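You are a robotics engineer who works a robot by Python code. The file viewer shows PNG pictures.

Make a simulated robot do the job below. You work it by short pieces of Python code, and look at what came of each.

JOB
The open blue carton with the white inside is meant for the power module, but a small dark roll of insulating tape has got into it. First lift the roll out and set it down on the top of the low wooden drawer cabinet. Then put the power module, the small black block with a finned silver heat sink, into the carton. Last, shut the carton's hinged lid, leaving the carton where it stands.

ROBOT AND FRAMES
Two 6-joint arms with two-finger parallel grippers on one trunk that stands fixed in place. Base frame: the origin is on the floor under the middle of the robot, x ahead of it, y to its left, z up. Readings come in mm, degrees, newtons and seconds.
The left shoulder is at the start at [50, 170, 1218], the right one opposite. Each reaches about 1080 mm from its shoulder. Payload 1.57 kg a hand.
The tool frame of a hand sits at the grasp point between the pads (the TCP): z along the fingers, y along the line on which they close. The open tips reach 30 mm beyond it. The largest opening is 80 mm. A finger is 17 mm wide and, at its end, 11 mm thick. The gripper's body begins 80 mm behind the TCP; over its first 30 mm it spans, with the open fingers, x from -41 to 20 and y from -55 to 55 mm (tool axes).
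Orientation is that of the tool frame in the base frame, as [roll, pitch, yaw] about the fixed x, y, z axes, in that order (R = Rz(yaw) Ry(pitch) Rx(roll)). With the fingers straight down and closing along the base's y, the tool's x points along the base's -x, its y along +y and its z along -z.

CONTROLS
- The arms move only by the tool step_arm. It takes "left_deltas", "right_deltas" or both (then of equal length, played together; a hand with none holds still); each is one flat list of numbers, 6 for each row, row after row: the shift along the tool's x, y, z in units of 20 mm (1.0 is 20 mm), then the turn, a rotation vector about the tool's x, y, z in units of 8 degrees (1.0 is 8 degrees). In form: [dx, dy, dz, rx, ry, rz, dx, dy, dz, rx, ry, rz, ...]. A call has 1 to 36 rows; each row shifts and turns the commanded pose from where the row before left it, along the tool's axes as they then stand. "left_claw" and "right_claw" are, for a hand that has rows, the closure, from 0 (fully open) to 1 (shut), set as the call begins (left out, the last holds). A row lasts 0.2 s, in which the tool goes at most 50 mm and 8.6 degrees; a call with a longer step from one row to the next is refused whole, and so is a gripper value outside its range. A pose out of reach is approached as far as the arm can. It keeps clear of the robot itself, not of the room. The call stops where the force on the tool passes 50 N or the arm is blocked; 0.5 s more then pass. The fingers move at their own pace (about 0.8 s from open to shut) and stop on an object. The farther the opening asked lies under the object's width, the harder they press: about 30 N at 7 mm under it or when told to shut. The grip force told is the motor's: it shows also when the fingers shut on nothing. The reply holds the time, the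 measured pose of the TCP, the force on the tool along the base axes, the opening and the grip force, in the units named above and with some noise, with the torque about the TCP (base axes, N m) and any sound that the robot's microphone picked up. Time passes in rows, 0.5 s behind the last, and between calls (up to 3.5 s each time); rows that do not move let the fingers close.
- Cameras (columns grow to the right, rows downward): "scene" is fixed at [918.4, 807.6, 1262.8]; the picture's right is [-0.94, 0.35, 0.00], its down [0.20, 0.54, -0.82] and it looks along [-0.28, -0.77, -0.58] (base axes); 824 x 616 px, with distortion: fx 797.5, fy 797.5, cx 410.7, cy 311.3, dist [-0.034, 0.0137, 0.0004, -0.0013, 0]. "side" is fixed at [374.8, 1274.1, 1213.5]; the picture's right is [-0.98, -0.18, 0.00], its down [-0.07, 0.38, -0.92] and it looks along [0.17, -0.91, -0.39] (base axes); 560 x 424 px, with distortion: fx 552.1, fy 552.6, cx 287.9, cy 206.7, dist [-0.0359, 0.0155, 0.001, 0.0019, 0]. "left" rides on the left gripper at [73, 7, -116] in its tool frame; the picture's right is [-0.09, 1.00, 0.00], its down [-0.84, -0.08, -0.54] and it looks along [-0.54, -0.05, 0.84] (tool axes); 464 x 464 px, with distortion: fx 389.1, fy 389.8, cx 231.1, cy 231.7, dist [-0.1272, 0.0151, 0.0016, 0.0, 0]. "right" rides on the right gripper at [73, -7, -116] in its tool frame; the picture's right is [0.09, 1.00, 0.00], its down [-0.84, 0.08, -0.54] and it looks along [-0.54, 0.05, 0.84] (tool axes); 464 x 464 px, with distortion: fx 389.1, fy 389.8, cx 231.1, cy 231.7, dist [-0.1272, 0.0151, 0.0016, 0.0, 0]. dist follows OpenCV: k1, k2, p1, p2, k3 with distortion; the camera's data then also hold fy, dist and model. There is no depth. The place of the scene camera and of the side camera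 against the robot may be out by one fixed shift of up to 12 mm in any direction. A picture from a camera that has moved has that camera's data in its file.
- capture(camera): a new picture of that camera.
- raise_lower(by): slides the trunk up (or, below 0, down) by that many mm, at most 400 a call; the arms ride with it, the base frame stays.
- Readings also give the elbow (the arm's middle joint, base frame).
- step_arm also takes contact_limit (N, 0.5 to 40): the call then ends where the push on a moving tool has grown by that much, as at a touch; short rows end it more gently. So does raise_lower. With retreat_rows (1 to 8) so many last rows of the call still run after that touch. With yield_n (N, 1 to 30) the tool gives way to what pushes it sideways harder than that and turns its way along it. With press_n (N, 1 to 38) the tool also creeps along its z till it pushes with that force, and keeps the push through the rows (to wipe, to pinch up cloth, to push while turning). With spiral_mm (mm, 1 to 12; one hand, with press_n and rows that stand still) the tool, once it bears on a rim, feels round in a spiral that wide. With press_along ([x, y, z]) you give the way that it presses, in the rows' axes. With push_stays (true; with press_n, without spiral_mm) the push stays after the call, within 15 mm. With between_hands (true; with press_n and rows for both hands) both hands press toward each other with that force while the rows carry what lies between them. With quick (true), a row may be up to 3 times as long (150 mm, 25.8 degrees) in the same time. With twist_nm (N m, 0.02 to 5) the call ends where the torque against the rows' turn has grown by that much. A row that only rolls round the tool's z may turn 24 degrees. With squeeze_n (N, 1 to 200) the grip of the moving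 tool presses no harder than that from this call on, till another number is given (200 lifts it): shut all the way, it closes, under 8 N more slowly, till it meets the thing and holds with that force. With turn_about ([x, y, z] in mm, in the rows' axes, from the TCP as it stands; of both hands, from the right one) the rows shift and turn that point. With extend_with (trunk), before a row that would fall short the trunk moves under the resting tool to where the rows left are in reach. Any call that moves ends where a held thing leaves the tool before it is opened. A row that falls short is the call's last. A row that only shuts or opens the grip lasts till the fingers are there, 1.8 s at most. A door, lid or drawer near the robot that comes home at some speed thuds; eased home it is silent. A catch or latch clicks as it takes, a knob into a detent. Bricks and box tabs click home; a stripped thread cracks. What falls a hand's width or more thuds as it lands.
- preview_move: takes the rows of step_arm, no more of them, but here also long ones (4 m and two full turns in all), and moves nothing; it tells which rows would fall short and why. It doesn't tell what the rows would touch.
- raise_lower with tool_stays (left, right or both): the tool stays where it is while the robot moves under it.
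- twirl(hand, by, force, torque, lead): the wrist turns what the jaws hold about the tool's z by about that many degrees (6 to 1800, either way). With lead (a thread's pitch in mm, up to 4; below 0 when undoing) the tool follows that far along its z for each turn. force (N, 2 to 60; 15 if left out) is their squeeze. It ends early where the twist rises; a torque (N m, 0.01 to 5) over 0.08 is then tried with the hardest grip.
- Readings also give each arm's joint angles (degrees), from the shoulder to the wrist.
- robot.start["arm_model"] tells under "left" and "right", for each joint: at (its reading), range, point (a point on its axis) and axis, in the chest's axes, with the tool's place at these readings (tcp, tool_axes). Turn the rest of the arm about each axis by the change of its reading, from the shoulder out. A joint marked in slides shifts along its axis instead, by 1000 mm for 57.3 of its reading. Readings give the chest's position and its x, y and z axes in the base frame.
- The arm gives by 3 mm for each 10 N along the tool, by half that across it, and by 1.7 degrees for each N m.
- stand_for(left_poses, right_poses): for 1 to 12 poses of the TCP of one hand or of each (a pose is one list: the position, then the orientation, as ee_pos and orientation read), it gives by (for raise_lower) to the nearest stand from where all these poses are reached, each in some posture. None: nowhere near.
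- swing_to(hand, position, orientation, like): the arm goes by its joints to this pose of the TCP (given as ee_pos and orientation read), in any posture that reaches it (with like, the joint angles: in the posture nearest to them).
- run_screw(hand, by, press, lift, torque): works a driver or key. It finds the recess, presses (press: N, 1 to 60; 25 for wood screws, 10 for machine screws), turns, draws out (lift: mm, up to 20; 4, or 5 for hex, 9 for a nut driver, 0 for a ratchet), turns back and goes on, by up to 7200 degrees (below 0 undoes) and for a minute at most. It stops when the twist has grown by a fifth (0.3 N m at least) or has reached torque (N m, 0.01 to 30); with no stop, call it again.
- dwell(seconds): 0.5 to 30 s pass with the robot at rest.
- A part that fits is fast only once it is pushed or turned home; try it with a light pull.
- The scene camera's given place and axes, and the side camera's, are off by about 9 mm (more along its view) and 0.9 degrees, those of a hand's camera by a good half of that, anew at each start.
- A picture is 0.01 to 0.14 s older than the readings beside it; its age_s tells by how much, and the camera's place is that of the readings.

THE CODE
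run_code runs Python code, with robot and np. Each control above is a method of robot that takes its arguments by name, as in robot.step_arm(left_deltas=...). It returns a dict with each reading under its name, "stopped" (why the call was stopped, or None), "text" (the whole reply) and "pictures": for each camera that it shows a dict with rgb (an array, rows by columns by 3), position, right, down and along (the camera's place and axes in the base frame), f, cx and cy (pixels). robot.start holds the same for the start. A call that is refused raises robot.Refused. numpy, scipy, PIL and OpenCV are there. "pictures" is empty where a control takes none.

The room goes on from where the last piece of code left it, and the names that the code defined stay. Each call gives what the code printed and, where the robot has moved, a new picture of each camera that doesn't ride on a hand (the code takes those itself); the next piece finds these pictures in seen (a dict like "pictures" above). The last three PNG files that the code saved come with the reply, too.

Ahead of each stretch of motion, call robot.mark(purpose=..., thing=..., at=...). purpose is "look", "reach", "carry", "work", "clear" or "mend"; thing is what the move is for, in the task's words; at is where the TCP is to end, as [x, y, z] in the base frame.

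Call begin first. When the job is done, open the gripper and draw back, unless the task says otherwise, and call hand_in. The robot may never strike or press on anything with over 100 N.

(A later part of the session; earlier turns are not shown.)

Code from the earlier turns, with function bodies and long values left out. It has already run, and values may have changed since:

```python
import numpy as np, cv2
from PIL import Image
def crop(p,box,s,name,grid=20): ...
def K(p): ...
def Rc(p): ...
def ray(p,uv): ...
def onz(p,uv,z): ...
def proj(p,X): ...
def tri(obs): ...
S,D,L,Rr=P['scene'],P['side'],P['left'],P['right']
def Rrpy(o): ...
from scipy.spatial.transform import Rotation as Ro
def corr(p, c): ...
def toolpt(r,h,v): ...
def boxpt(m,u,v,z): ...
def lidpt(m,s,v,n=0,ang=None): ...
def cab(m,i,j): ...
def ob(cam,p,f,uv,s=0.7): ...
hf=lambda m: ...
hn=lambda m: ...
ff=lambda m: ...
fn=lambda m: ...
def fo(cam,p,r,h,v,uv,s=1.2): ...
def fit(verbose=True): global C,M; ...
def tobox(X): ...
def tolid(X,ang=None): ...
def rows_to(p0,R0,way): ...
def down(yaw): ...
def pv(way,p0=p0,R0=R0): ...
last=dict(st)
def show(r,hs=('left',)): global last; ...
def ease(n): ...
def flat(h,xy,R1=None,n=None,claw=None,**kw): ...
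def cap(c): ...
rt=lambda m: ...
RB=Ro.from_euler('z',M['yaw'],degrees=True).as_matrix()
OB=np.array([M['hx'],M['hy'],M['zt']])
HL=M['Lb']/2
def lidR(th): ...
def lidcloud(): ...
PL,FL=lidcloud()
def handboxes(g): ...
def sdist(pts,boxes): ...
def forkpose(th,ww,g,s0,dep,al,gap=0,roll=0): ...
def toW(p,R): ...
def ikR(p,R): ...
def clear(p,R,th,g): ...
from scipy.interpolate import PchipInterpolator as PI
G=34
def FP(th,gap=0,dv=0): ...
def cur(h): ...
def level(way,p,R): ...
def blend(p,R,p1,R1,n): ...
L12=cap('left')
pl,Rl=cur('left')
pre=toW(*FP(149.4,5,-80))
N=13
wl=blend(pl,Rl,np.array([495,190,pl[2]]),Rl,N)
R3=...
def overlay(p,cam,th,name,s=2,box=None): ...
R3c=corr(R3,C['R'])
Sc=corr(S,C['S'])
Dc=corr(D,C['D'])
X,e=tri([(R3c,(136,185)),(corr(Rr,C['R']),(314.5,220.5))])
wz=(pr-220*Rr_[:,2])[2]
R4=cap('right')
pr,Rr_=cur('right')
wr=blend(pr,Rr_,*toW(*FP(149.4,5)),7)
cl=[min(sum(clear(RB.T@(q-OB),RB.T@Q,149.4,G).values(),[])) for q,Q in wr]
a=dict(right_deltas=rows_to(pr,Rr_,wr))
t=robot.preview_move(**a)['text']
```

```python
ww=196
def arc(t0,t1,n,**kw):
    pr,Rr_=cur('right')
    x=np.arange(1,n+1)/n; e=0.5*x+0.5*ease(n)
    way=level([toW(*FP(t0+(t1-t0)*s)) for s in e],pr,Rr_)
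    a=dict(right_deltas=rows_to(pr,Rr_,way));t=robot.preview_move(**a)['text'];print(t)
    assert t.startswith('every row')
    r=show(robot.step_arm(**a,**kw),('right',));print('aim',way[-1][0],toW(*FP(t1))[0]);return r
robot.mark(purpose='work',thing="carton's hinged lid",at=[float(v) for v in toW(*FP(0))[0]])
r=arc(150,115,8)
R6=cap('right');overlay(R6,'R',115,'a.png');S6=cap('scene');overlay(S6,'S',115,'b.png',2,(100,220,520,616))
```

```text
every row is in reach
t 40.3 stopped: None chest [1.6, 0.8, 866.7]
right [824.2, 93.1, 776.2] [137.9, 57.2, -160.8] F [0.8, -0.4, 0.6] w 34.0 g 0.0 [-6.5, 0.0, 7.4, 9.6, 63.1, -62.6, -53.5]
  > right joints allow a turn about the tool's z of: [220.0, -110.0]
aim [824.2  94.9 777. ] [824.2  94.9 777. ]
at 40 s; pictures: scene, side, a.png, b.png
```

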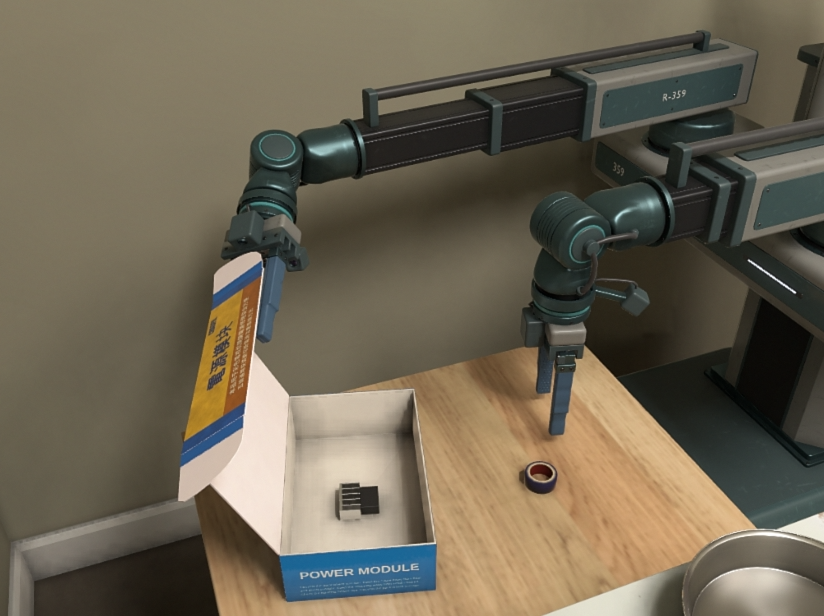

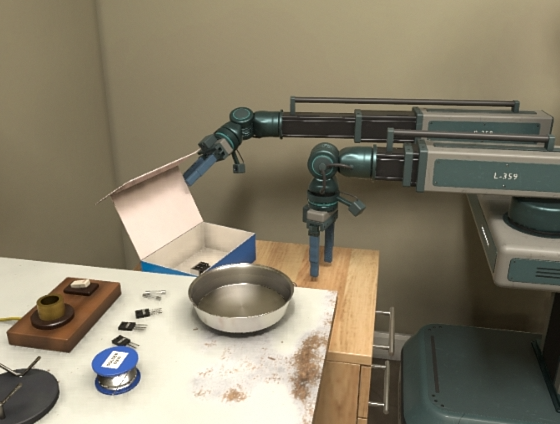

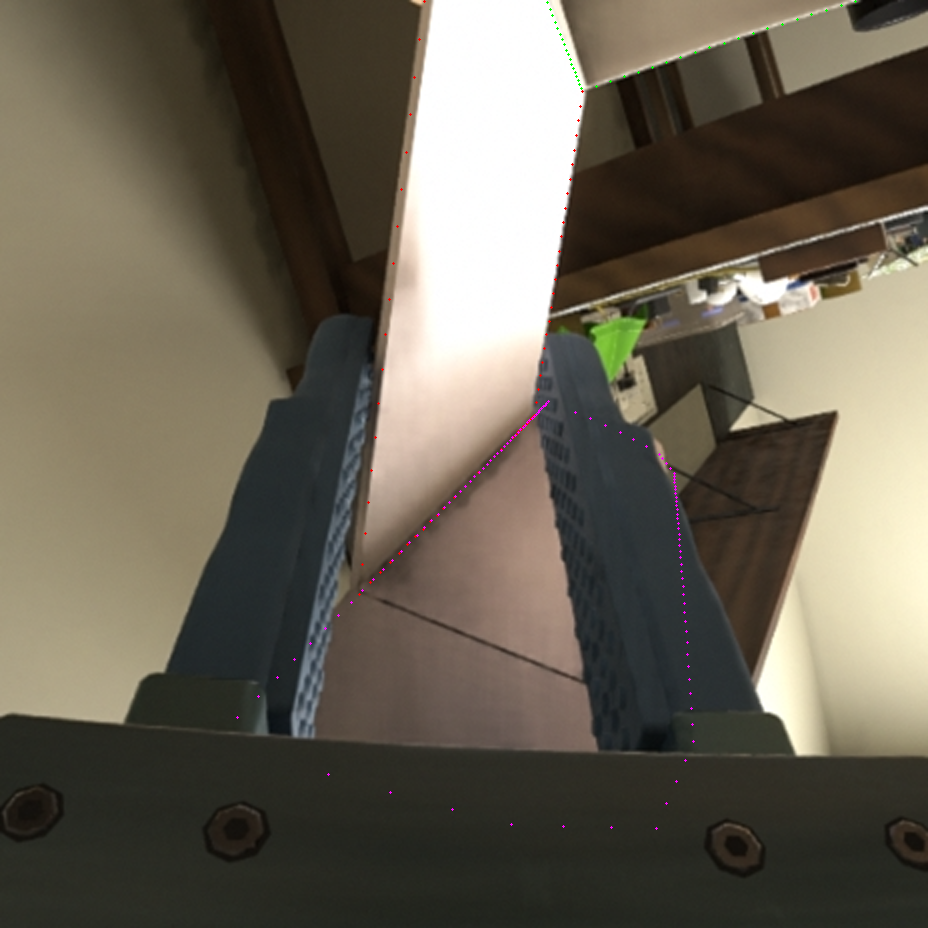

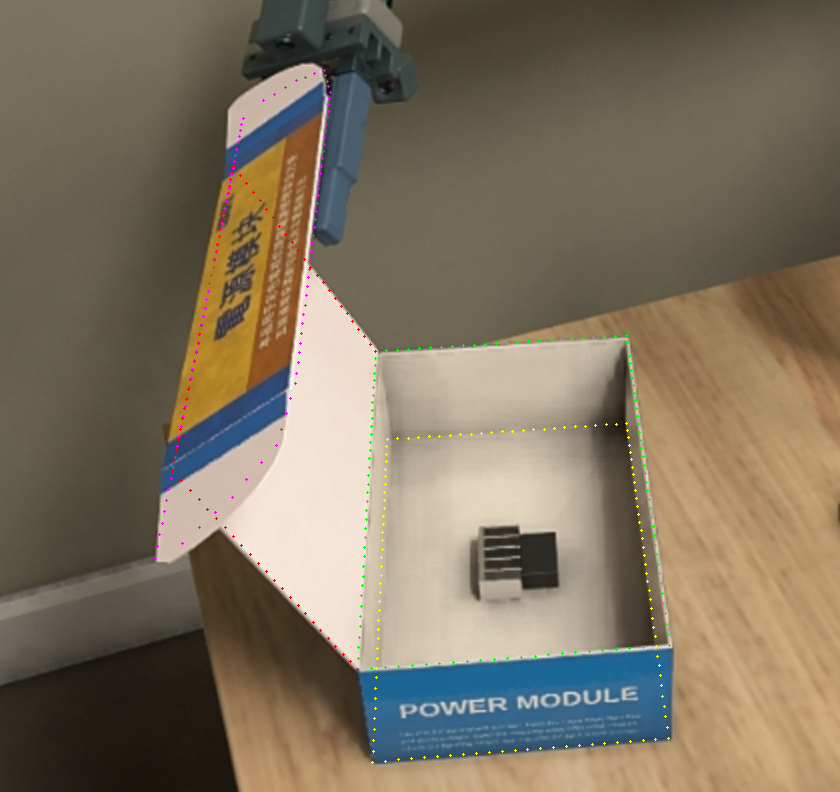

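```python
def track(p,box=(290,555,430,595)):
    a=cv2.cvtColor(S['rgb'],cv2.COLOR_RGB2GRAY).astype(np.float32);b=cv2.cvtColor(p['rgb'],cv2.COLOR_RGB2GRAY).astype(np.float32)
    out=[]
    for bx in ([(295,565,345,585),(370,558,425,578)] if box is None else [box]):
        x0_,y0_,x1_,y1_=bx;k=4;m=15
        t=cv2.resize(a[y0_:y1_,x0_:x1_],None,fx=k,fy=k,interpolation=cv2.INTER_CUBIC);s=cv2.resize(b[y0_-m:y1_+m,x0_-m:x1_+m],None,fx=k,fy=k,interpolation=cv2.INTER_CUBIC)
        _,v,_,l=cv2.minMaxLoc(cv2.matchTemplate(s,t,cv2.TM_CCOEFF_NORMED));d=np.array(l)/k-m
        c=np.array([(x0_+x1_)/2,(y0_+y1_)/2]);out.append((round(v,2),onz(Sc,c+d,635)-onz(Sc,c,635)))
    return out
print(track(S6,None))
OB0=OB.copy();OB=OB0+track(S6)[0][1]
r=arc(115,70,10)
R7=cap('right');overlay(R7,'R',70,'a.png');S7=cap('scene');overlay(S7,'S',70,'b.png',2,(100,220,520,616));print(track(S7,None))
```

```text
[(0.98, array([-0.8,  1.5,  0. ])), (0.98, array([-0.7,  1.5,  0. ]))]
every row is in reach
t 43.2 stopped: None chest [1.5, 0.8, 866.7]
right [746.2, 112.6, 772.0] [-145.0, 58.9, -61.4] F [-0.6, -0.6, -0.2] w 34.0 g 0.1 [-7.6, 0.0, 6.5, 8.7, 63.9, -73.5, -101.2]
  > right joints allow a turn about the tool's z of: [270.0, -70.0]
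aim [746.9 112.7 771.8] [746.9 112.7 772.4]
[(0.96, array([-0.9,  1.9,  0. ])), (0.96, array([-1.1,  2. ,  0. ]))]
at 43 s; pictures: scene, side, a.png, b.png
```

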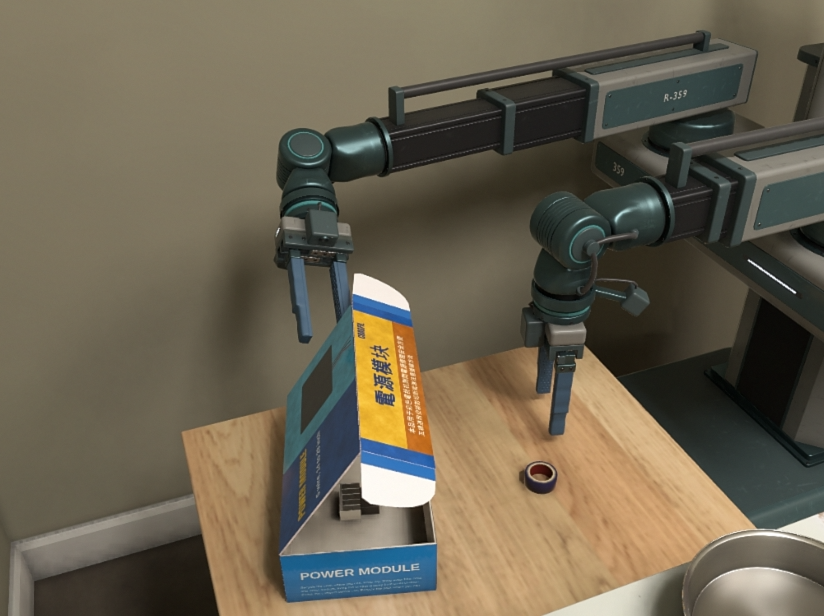

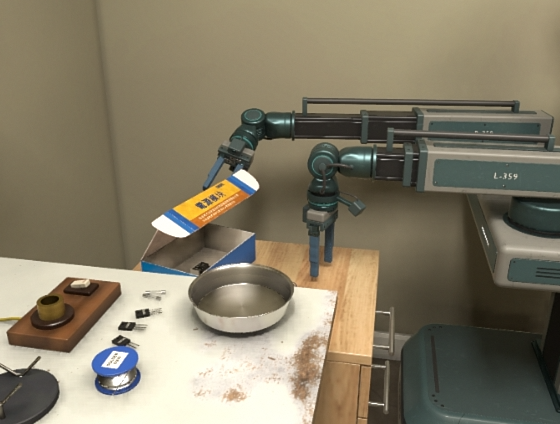

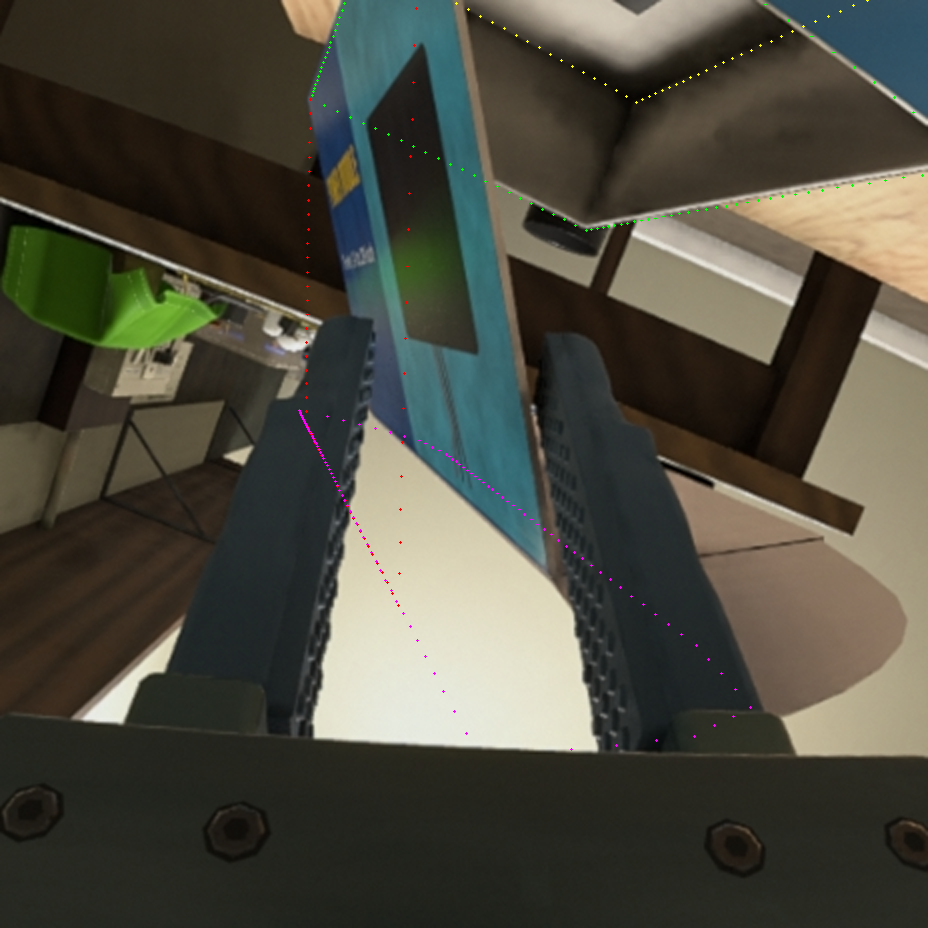

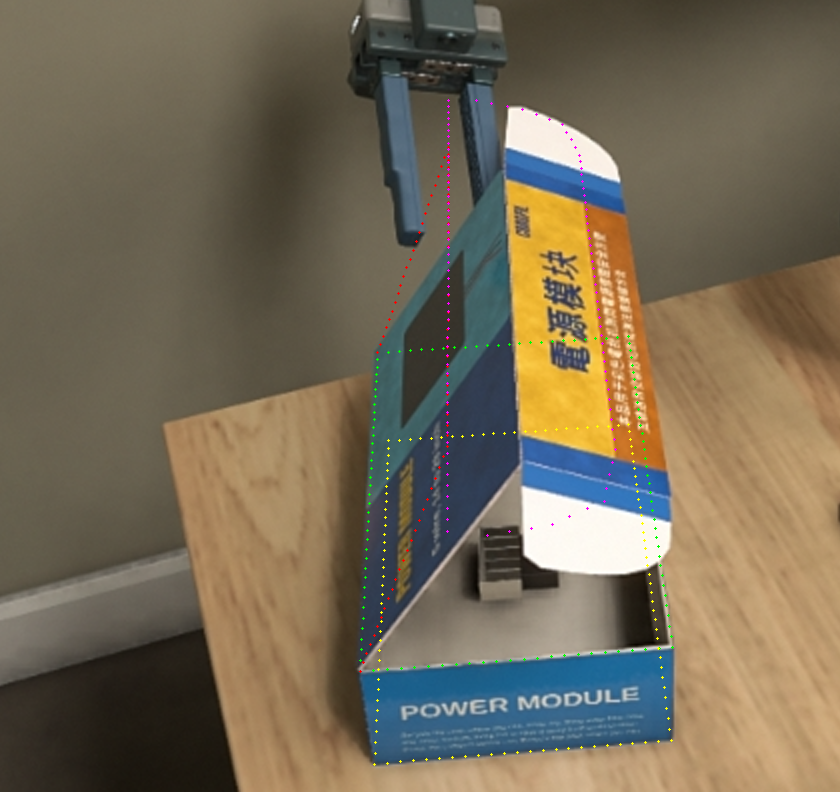

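```python
OB=OB0+track(S7)[0][1]
pr,Rr_=cur('right')
ths=[68,64,59,53.5,48,42.5,37.5,33,29,25.5,22.5,20,18,16.5,15,13.5,12,10.5,9.5]
way=level([toW(*FP(t)) for t in ths],pr,Rr_)
print([min(clear(RB.T@(q-OB),RB.T@Q,t,G)['box']) for t,(q,Q) in zip(ths,way)])
a=dict(right_deltas=rows_to(pr,Rr_,way));t=robot.preview_move(**a)['text'];print(t)
assert t.startswith('every row')
r=show(robot.step_arm(**a),('right',));print('aim',way[-1][0])
R8=cap('right');overlay(R8,'R',0,'a.png');S8=cap('scene');overlay(S8,'S',0,'b.png',3,(240,300,520,616));print(track(S8,None))
```

```text
[73, 68, 62, 54, 46, 38, 31, 25, 19, 14, 10, 7, 6, 5, 5, 5, 5, 5, 6]
every row is in reach
t 47.5 stopped: None chest [1.5, 0.9, 866.7]
right [681.8, 127.5, 702.4] [-138.8, 7.5, -22.2] F [-0.1, -0.3, 1.1] w 34.0 g 0.1 [-14.5, 0.0, 5.1, 7.2, 38.2, -71.6, -146.9]
  > right joints allow a turn about the tool's z of: [320.0, -20.0]
  > heard: thud
aim [680.5 125.5 700.8]
[(0.96, array([-0.9,  2.2,  0. ])), (0.89, array([-0.9,  2.2,  0. ]))]
at 47 s; pictures: scene, side, a.png, b.png
```

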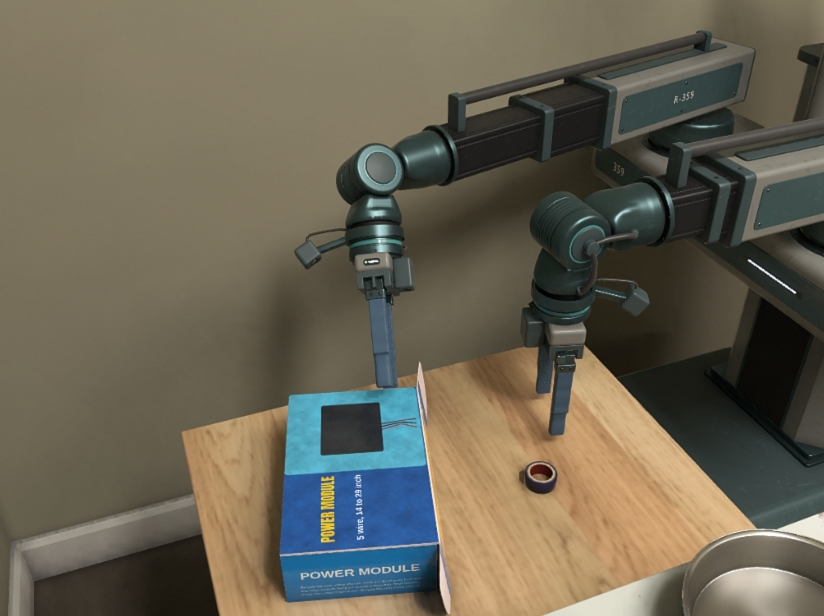

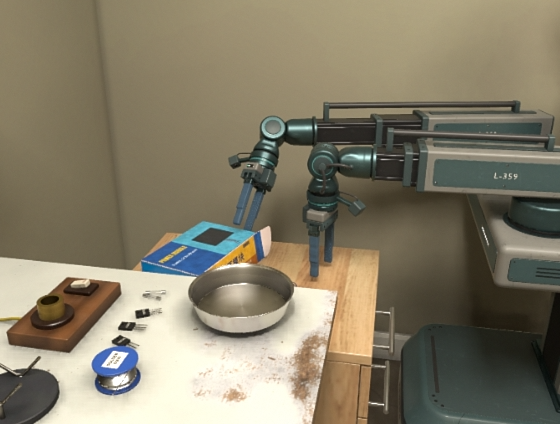

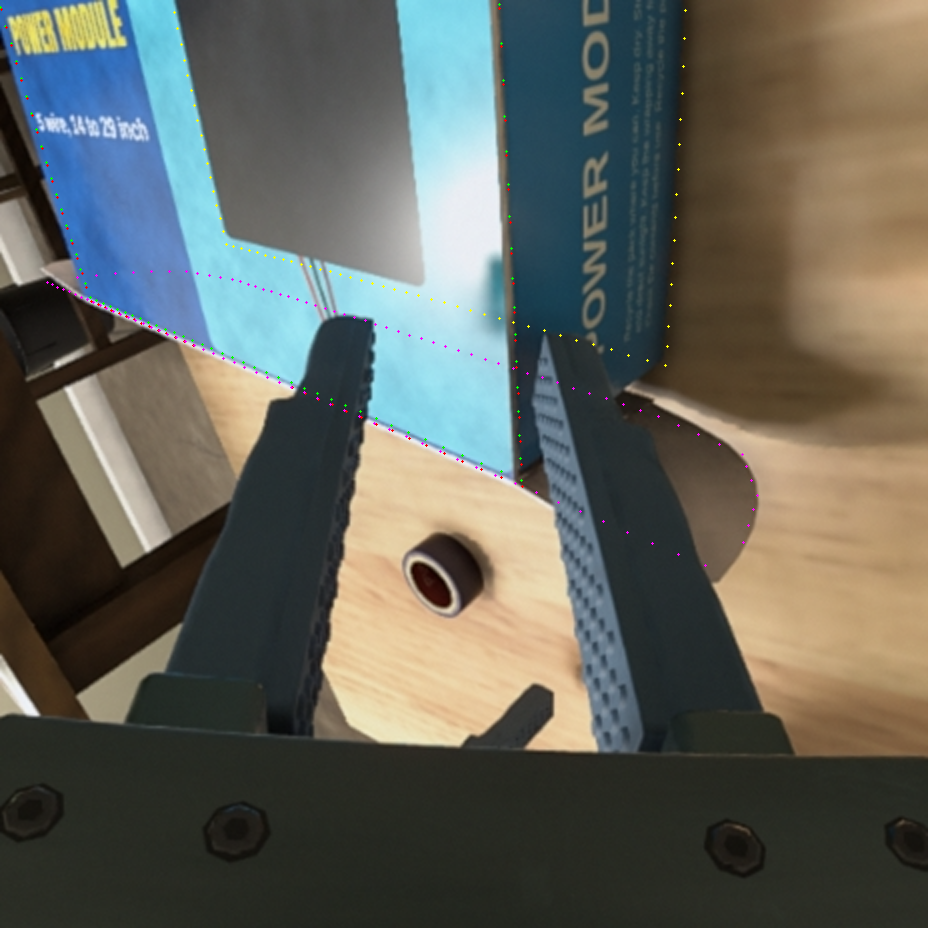

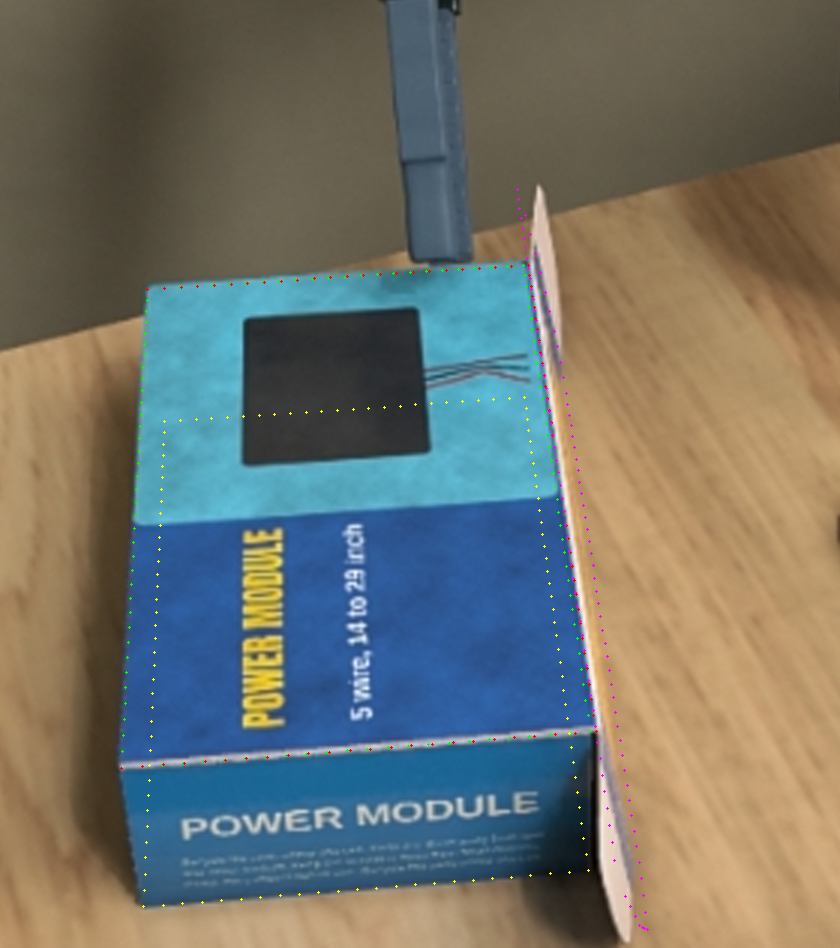

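```python
pr,Rr_=cur('right');tgt=pr+RB@np.array([8,-60,0])
way=blend(pr,Rr_,tgt,Rr_,5)
print([[min(sum(clear(RB.T@(q-OB),RB.T@Q,0,g).values(),[])) for g in (34,55,80)] for q,Q in way])
robot.mark(purpose='clear',thing="carton's hinged lid",at=[float(tgt[0]),float(tgt[1]),float(tgt[2]+140)])
r=show(robot.step_arm(right_deltas=rows_to(pr,Rr_,way),right_claw=0,left_deltas=[0]*30,left_claw=0),('right',))
r=show(robot.raise_lower(by=140),('left','right'))
S9=cap('scene');print(track(S9,None));crop(S9,(240,330,620,616),3,'a.png',0)
L13=cap('left');crop(L13,(0,0,464,464),2,'b.png',0)
```

```text
[[9, 17, 26], [21, 28, 30], [28, 30, 36], [38, 38, 40], [42, 42, 43]]
t 48.9 stopped: None chest [1.5, 0.8, 866.7]
right [673.3, 65.5, 702.4] [-138.6, 7.5, -22.2] F [0.5, -0.4, 0.1] w 80.1 g 0.0 [-8.9, 0.0, 4.5, 6.6, 39.7, -75.0, -151.4]
  > left joints allow a turn about the tool's z of: [150.0, -190.0]
  > right joints allow a turn about the tool's z of: [320.0, -20.0]
t 51.0 stopped: None chest [1.9, 0.1, 1004.6]
left [495.0, 188.2, 785.3] [-179.7, -0.3, 163.0] F [-0.2, 0.7, -0.1] w 79.9 g 0.1 [2.4, 0.0, 0.4, 2.2, 0.1, -90.3, -19.3]
right [671.1, 66.6, 840.5] [-138.9, 7.2, -22.2] F [0.2, -0.5, 0.0] w 80.1 g 0.2 [-9.2, 0.0, 4.5, 6.6, 39.3, -74.8, -151.3]
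[(0.96, array([-1.1,  2.2,  0. ])), (0.89, array([-0.9,  2.2,  0. ]))]
at 51 s; pictures: scene, side, a.png, b.png
```

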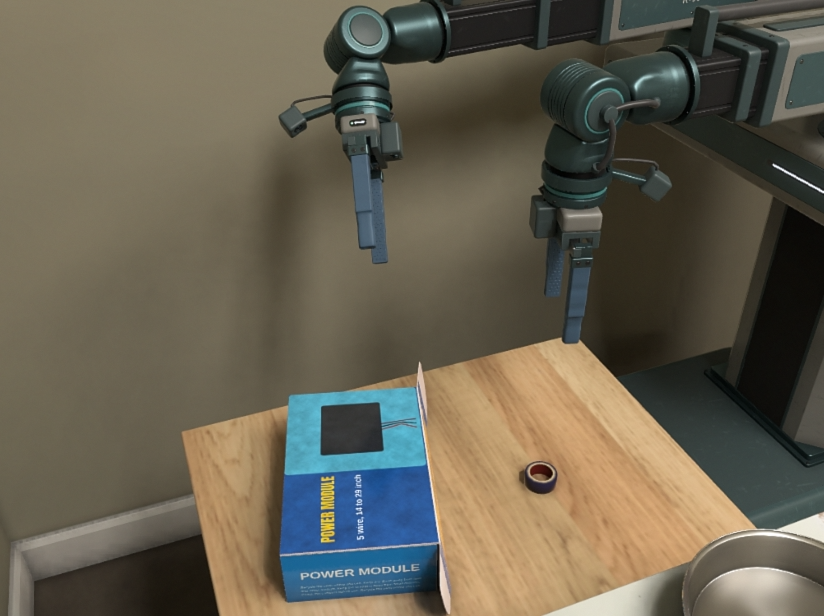

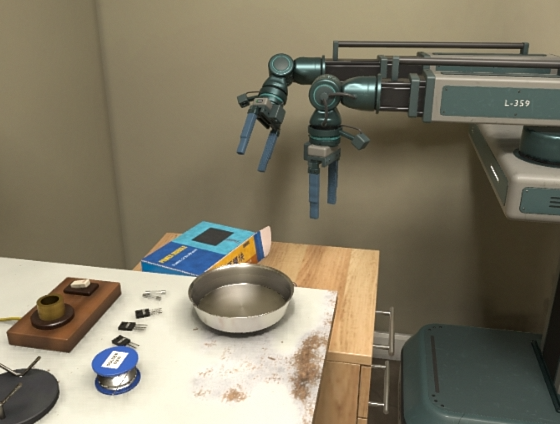

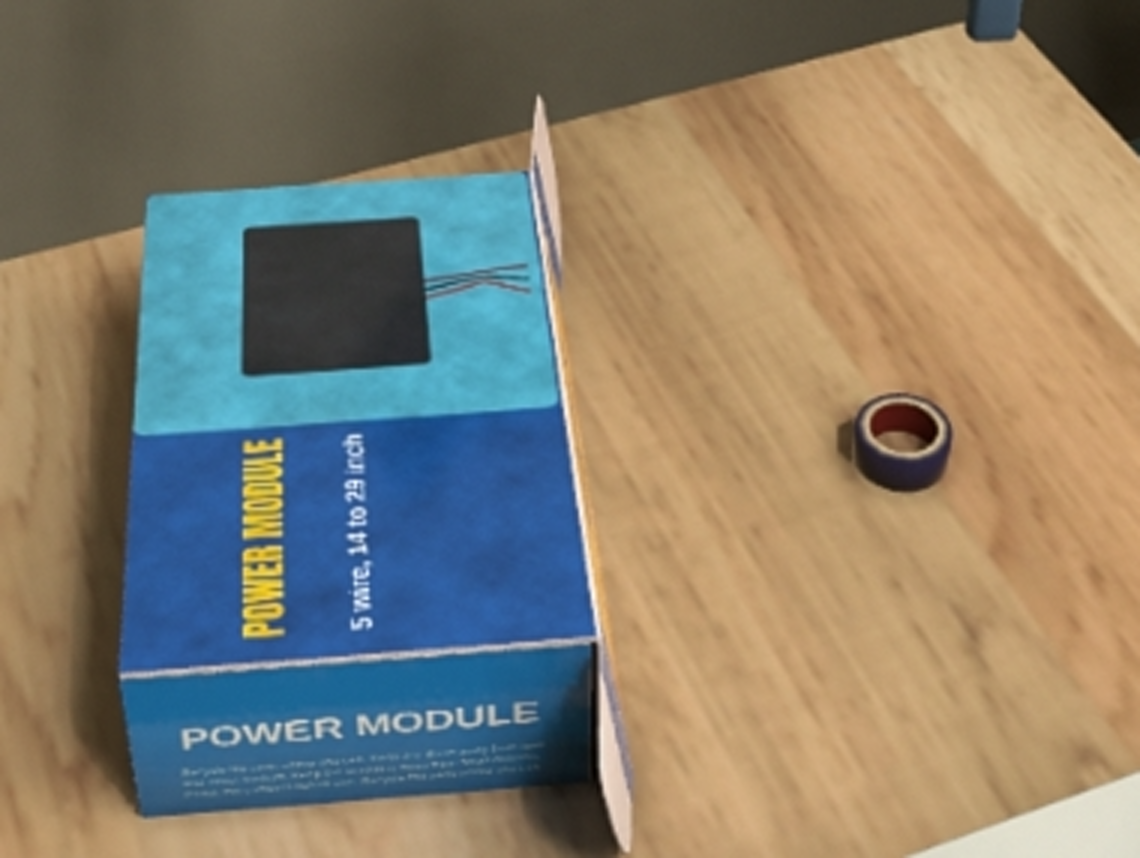

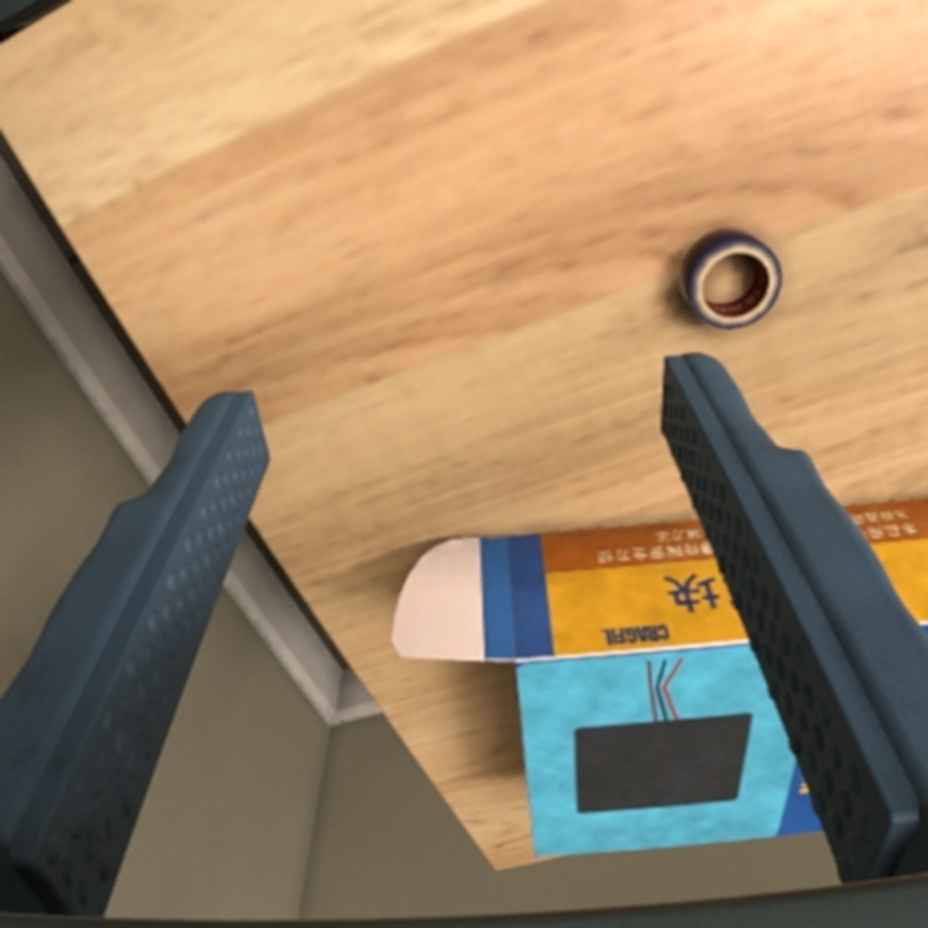

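Request:
hand_in()

```text
Handed in.
```

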